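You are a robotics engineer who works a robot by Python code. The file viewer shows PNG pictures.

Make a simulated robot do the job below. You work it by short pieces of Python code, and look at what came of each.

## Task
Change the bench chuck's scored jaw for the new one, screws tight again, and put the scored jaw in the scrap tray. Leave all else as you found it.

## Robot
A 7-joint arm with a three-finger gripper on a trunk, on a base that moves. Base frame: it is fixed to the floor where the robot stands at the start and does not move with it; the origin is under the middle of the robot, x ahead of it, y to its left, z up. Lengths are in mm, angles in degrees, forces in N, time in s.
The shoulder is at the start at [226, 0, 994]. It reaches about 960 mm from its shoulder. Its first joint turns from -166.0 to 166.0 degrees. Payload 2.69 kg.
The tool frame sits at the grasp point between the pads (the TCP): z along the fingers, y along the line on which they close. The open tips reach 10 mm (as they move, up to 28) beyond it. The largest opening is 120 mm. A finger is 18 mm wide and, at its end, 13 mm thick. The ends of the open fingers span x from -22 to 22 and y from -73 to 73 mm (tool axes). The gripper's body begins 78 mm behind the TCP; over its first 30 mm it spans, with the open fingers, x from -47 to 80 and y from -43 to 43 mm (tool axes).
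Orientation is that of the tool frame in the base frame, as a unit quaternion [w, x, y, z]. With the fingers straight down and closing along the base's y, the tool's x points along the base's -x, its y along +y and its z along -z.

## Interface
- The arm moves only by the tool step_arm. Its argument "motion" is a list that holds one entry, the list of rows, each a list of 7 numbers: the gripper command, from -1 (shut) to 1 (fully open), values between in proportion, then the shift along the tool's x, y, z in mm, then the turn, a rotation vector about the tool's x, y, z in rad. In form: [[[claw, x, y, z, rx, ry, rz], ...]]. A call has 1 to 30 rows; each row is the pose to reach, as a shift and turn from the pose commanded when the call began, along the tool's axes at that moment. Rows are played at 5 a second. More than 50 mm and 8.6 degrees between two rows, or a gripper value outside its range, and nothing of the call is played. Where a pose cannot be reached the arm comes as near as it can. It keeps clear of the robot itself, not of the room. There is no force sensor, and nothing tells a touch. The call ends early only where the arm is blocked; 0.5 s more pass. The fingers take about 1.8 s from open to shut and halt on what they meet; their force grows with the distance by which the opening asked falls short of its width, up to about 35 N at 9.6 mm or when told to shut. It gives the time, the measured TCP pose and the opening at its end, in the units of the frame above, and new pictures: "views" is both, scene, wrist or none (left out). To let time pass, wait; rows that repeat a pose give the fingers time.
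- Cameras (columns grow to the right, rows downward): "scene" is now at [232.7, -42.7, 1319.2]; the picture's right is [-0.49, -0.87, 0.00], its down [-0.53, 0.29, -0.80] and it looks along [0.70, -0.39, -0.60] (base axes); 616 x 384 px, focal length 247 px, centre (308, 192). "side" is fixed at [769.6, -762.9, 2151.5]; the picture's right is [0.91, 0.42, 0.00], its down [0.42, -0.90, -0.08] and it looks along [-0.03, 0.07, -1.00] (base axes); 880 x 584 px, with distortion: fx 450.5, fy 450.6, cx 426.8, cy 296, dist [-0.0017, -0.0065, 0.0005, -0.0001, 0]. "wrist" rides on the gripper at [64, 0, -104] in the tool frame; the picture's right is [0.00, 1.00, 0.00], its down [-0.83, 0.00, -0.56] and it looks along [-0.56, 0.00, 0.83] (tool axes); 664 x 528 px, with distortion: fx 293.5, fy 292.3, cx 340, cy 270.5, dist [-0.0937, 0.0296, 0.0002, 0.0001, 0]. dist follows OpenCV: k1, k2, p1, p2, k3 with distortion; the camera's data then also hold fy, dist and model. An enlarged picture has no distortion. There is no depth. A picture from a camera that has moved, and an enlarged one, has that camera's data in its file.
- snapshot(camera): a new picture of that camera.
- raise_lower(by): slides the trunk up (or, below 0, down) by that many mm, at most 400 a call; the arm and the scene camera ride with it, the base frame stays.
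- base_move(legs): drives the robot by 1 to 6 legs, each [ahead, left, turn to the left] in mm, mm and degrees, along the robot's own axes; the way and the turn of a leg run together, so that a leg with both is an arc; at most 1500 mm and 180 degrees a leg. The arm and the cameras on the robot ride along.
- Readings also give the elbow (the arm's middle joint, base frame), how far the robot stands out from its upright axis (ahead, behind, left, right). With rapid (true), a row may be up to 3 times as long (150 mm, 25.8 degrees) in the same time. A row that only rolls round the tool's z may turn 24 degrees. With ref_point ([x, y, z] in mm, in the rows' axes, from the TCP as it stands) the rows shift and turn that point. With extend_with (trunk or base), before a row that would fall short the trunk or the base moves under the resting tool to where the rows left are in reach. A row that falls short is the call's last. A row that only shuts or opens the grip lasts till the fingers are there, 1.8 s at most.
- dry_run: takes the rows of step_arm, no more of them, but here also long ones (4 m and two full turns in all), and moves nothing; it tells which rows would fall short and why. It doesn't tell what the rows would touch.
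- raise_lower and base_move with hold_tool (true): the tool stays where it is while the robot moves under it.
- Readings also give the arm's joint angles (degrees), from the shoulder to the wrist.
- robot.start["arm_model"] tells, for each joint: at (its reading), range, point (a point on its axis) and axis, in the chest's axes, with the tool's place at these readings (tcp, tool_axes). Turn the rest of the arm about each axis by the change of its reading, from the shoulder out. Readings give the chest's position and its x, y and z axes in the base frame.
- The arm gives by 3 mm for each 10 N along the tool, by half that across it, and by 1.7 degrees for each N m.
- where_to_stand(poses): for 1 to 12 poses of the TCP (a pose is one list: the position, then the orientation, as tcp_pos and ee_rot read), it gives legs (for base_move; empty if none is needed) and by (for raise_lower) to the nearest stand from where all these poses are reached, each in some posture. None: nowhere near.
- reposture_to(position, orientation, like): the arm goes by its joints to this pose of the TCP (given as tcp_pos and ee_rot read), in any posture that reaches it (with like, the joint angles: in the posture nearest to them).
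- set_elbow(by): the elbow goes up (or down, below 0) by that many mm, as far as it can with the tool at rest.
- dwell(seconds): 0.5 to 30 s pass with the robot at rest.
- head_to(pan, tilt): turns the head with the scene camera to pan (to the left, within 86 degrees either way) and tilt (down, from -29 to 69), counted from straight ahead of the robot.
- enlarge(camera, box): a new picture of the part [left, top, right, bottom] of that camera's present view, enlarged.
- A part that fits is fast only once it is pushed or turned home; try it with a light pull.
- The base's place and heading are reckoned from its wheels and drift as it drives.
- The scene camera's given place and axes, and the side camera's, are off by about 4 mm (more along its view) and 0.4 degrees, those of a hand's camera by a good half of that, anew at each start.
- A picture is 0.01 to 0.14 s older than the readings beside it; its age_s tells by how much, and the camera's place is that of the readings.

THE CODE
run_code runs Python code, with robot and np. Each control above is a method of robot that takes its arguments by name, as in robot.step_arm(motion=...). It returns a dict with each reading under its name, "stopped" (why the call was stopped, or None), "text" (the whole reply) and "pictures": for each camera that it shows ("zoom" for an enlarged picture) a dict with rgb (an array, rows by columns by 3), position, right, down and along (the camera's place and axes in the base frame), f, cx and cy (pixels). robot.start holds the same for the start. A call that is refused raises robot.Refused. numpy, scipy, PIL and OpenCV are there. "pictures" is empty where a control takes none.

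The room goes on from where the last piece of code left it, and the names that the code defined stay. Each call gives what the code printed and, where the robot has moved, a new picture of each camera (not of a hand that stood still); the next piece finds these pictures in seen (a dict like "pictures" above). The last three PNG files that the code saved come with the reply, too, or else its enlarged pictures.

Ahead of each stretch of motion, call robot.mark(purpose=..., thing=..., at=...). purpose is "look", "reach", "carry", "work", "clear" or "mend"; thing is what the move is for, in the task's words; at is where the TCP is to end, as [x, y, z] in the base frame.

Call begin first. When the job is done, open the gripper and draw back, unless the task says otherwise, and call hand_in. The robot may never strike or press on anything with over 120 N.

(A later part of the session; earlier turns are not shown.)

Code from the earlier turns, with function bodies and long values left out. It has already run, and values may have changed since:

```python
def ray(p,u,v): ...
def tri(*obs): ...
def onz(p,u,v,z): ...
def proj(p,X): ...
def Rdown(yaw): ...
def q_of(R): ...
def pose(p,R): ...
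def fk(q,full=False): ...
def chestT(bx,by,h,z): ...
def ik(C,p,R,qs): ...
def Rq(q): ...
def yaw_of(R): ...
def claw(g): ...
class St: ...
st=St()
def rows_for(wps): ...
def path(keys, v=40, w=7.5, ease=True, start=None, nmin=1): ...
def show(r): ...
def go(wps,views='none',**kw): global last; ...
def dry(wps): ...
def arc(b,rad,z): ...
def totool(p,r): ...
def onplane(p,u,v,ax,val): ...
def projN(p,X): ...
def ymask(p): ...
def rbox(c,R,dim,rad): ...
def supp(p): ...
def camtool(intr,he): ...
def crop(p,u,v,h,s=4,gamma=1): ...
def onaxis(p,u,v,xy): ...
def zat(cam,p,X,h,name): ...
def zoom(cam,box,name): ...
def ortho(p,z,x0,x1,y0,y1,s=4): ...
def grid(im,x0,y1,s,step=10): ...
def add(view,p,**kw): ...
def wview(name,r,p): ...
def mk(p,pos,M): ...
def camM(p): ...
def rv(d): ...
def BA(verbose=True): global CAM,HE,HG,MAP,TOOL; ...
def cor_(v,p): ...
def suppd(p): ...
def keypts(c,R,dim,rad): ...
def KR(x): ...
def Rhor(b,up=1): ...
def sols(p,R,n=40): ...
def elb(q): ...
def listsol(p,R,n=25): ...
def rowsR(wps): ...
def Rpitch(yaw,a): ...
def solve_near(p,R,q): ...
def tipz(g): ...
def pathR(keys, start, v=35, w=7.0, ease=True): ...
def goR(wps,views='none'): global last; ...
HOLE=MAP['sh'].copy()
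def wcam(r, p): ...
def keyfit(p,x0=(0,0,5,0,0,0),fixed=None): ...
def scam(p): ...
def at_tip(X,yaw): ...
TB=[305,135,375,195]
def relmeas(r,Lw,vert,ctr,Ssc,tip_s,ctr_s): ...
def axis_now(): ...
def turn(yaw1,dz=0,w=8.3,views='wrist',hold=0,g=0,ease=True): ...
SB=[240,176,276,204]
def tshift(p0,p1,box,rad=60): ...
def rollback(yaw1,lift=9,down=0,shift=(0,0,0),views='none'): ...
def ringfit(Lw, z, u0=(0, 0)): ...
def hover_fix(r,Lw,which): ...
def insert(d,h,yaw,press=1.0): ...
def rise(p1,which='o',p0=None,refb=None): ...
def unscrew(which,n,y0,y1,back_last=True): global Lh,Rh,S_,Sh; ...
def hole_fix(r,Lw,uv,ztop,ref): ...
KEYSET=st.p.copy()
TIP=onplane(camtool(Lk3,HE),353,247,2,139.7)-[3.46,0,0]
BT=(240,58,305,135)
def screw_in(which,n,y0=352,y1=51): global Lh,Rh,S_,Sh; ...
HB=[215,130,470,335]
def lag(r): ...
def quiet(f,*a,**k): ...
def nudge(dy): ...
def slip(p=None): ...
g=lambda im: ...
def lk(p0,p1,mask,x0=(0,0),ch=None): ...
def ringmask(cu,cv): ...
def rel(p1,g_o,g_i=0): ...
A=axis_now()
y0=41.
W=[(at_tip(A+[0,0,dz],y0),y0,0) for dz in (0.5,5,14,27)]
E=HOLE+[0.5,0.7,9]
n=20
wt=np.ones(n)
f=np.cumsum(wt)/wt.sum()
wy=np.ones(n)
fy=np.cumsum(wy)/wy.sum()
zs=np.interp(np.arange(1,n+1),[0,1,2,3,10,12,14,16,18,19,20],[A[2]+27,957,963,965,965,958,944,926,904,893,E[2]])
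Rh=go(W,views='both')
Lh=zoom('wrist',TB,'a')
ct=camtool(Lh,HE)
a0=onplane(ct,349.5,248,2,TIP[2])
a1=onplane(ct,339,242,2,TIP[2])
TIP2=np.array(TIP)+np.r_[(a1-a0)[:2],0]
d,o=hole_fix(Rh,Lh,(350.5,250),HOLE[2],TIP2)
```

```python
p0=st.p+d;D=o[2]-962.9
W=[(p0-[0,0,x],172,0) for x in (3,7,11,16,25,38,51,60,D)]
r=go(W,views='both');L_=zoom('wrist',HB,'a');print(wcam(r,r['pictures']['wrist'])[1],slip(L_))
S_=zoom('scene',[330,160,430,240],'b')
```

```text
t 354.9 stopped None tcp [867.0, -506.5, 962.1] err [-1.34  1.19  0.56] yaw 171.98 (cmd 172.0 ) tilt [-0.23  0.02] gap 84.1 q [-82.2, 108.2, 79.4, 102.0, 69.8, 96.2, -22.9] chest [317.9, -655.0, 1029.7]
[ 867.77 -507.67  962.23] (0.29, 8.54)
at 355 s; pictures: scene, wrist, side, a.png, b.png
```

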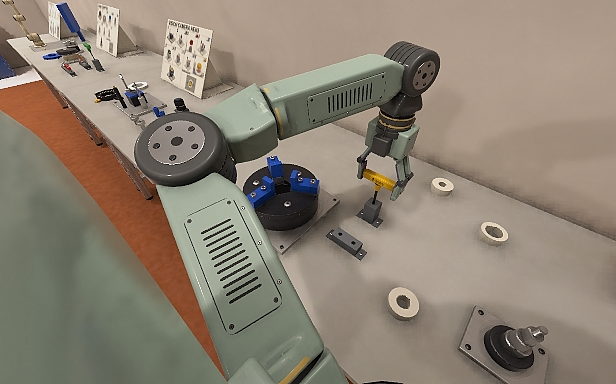

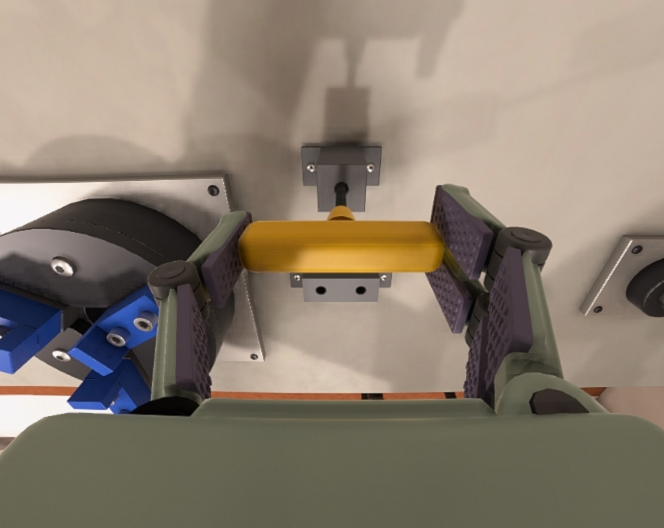

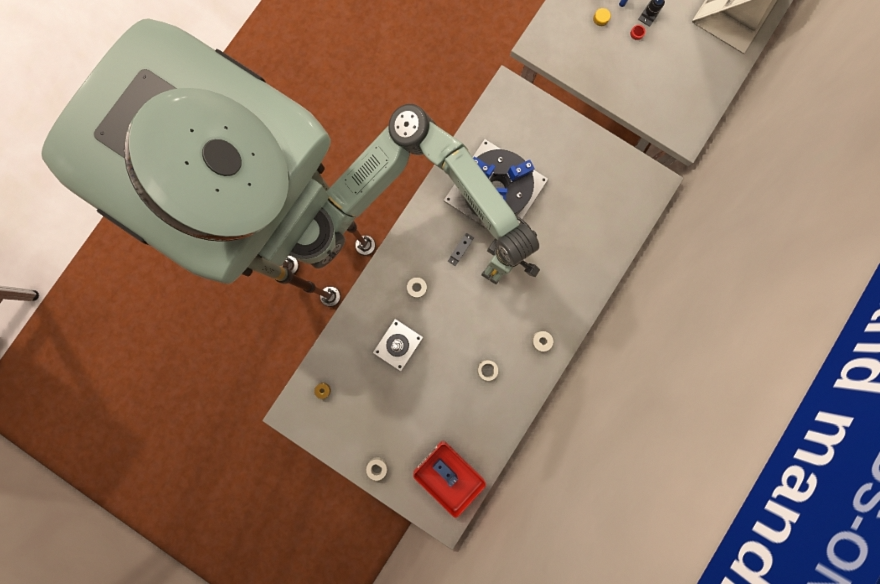

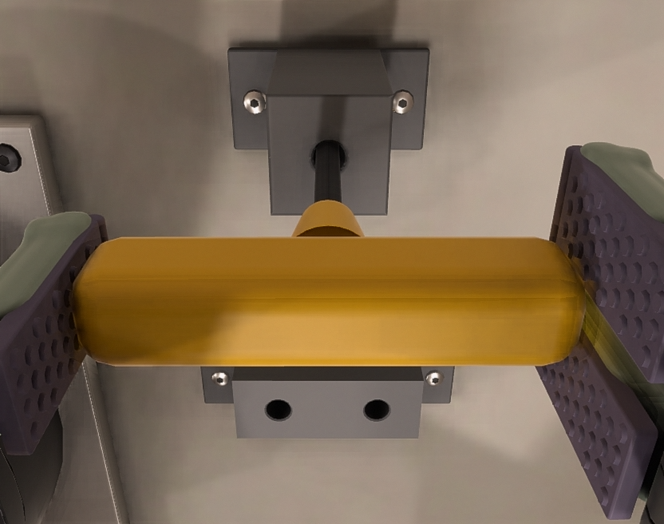

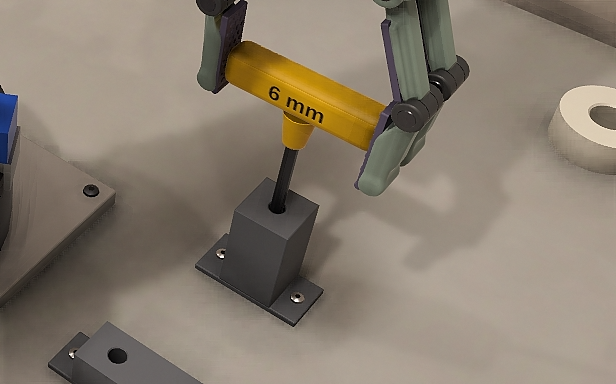

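```python
p=st.p.copy();end=p+[-55,0,150]
robot.mark(purpose='clear',thing='key in its stand',at=[float(x) for x in end])
W=[(p,172,104),(p+[0,0,8],172,108),(p+[0,0,26],172,114),(p+[-2,0,52],172,120),(p+[-13,0,82],172,120),(p+[-30,0,112],172,120),(p+[-47,0,138],172,120),(end,172,120)]
print(dry(W))
r=go(W,views='both')
A_=zoom('scene',[235,145,335,225],'a');B_=zoom('scene',[330,160,430,240],'b');C_=zoom('side',[395,430,505,525],'c')
```

```text
every row is in reach
None
t 357.4 stopped None tcp [813.0, -507.3, 1113.4] err [-0.34  0.39  1.86] yaw 172.09 (cmd 172.0 ) tilt [ 0.11 -0.12] gap 119.6 q [-84.2, 112.0, 59.9, 96.6, 62.0, 114.7, -24.9] chest [318.8, -656.6, 1032.3]
at 357 s; pictures: scene, wrist, side, a.png, b.png, c.png
```

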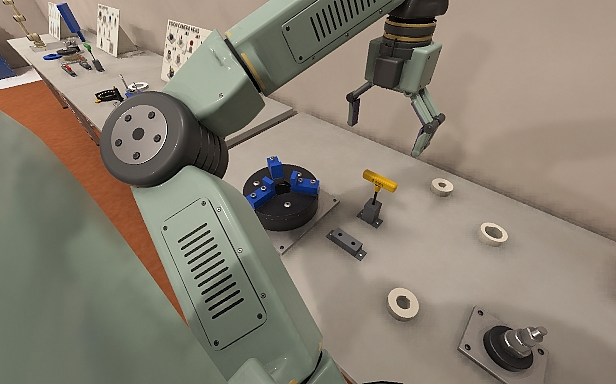

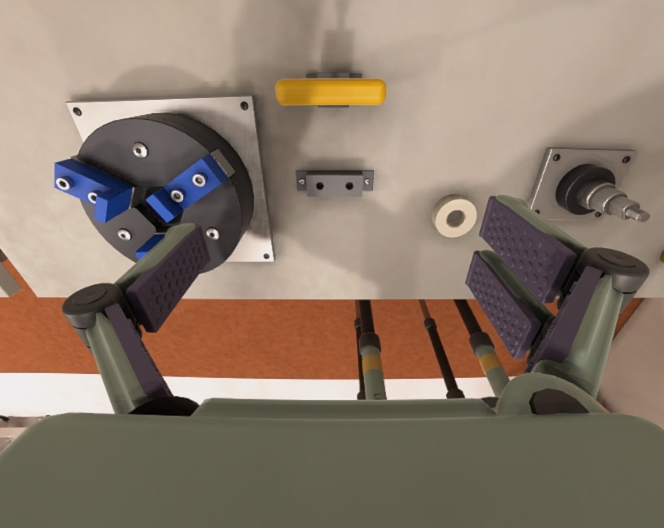

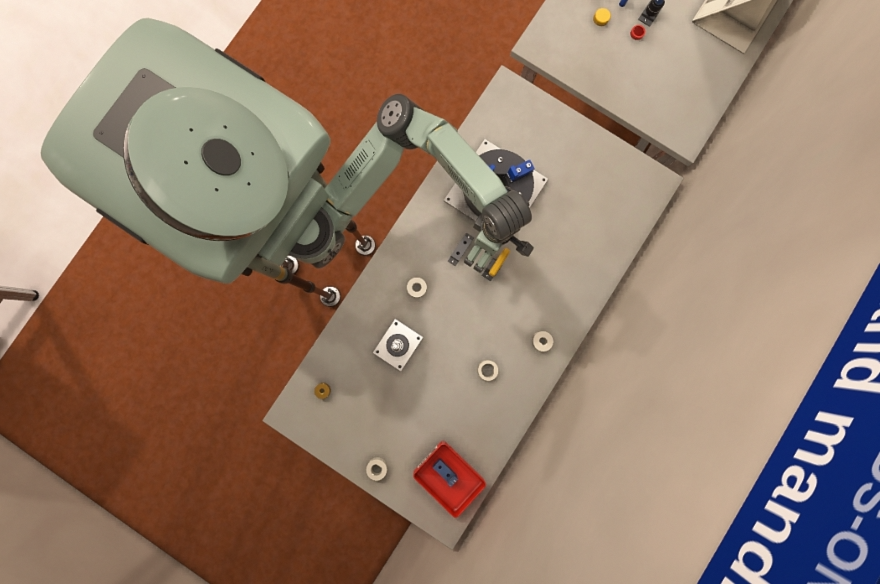

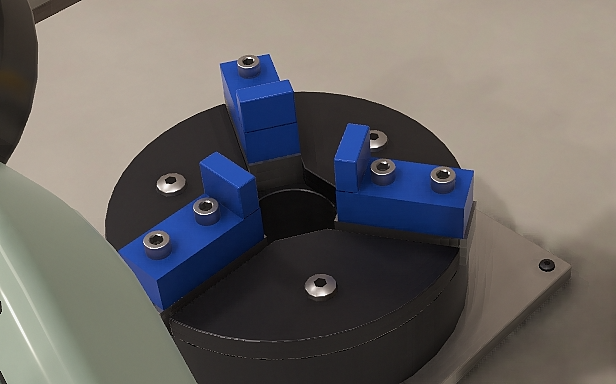

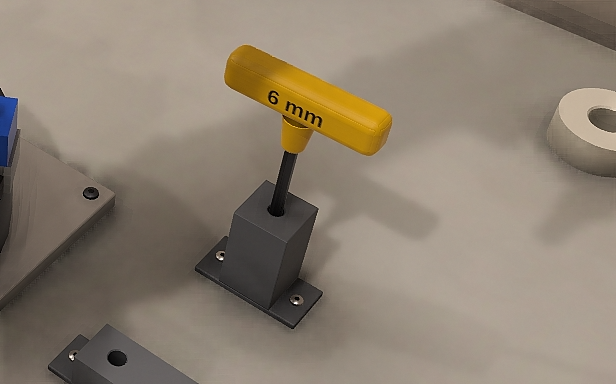

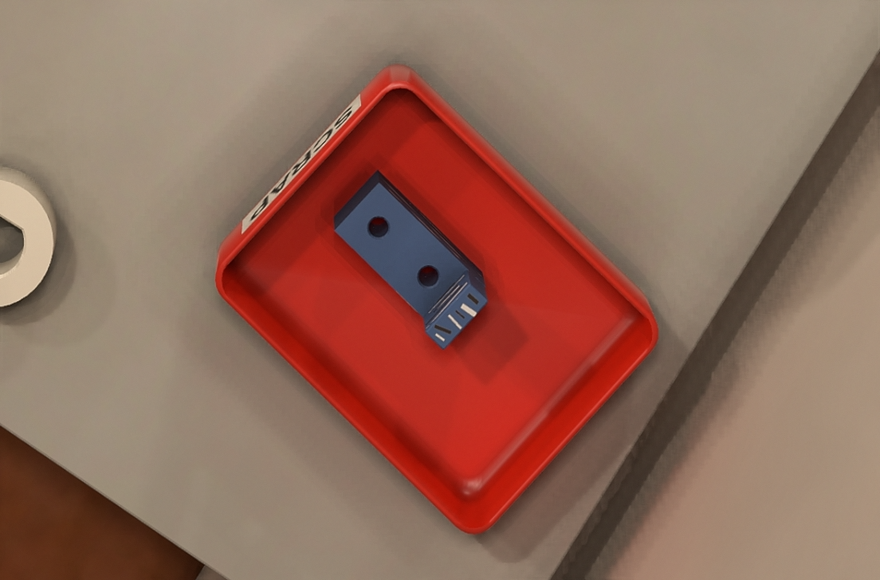

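```python
from PIL import Image
a=robot.start['pictures']['side']['rgb'];b=seen['side']['rgb']
box=(250,0,800,560)
im=np.hstack([a[box[1]:box[3],box[0]:box[2]],b[box[1]:box[3],box[0]:box[2]]]);Image.fromarray(im.astype('uint8')).resize((1540,784),Image.LANCZOS).save('cmp.png')
S_=zoom('scene',SB,'b');print(rise(S_,'o',refb=BT),rise(S_,'i',refb=BT))
```

```text
(-0.13, array([ 0.1, -0. ]), 0.96) (-0.15, array([-0.3,  0.1]), 0.96)
at 357 s; pictures: cmp.png, b.png
```

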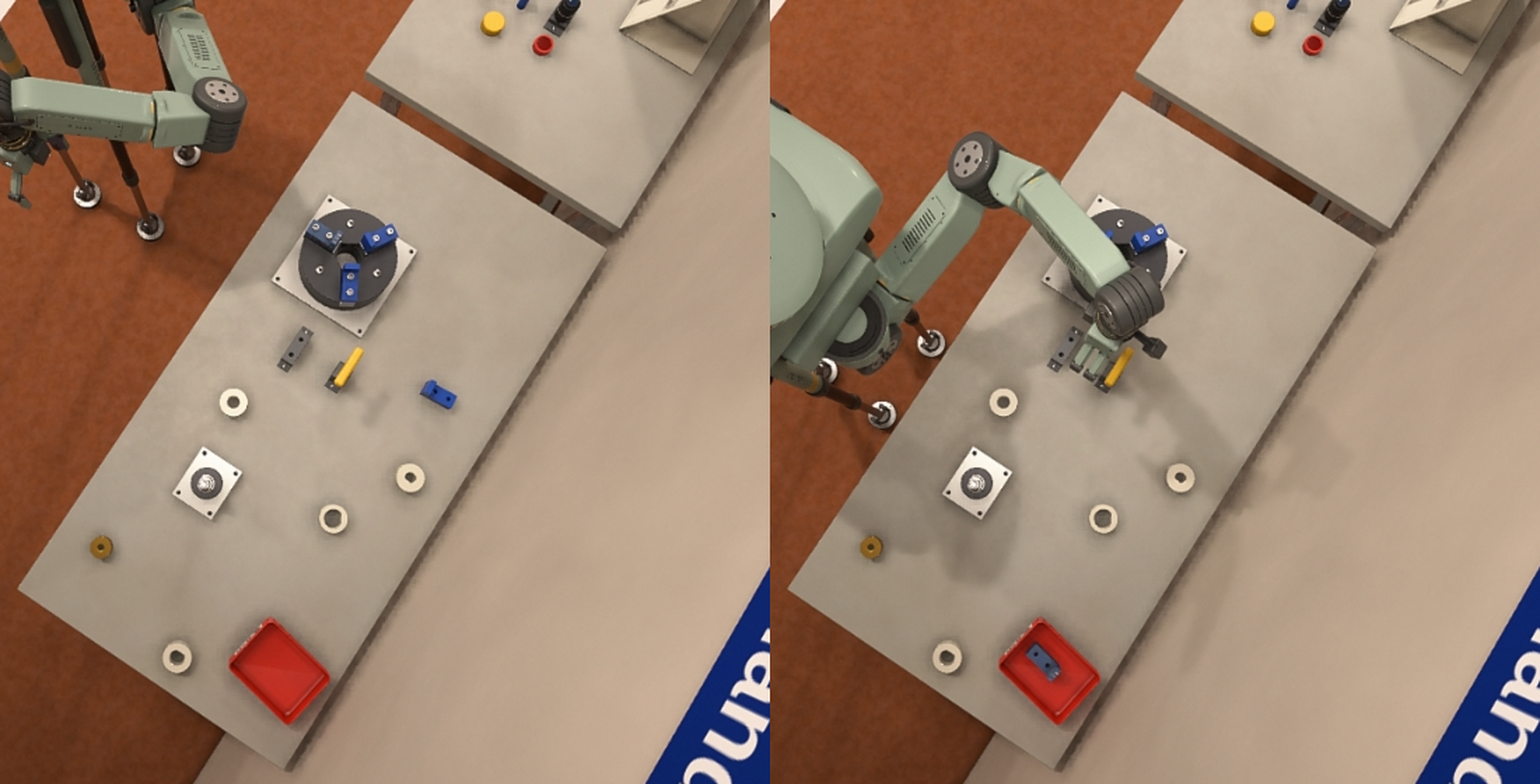

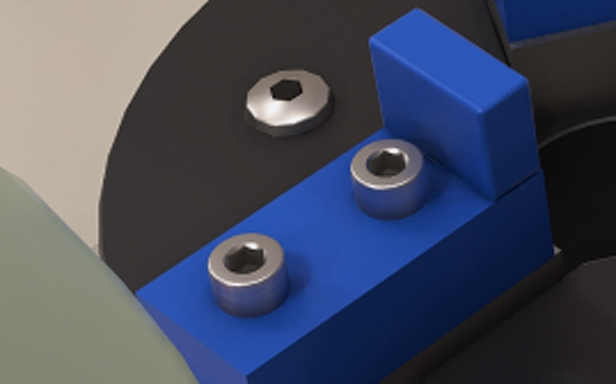

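Request:
hand_in()

```text
Handed in.
```

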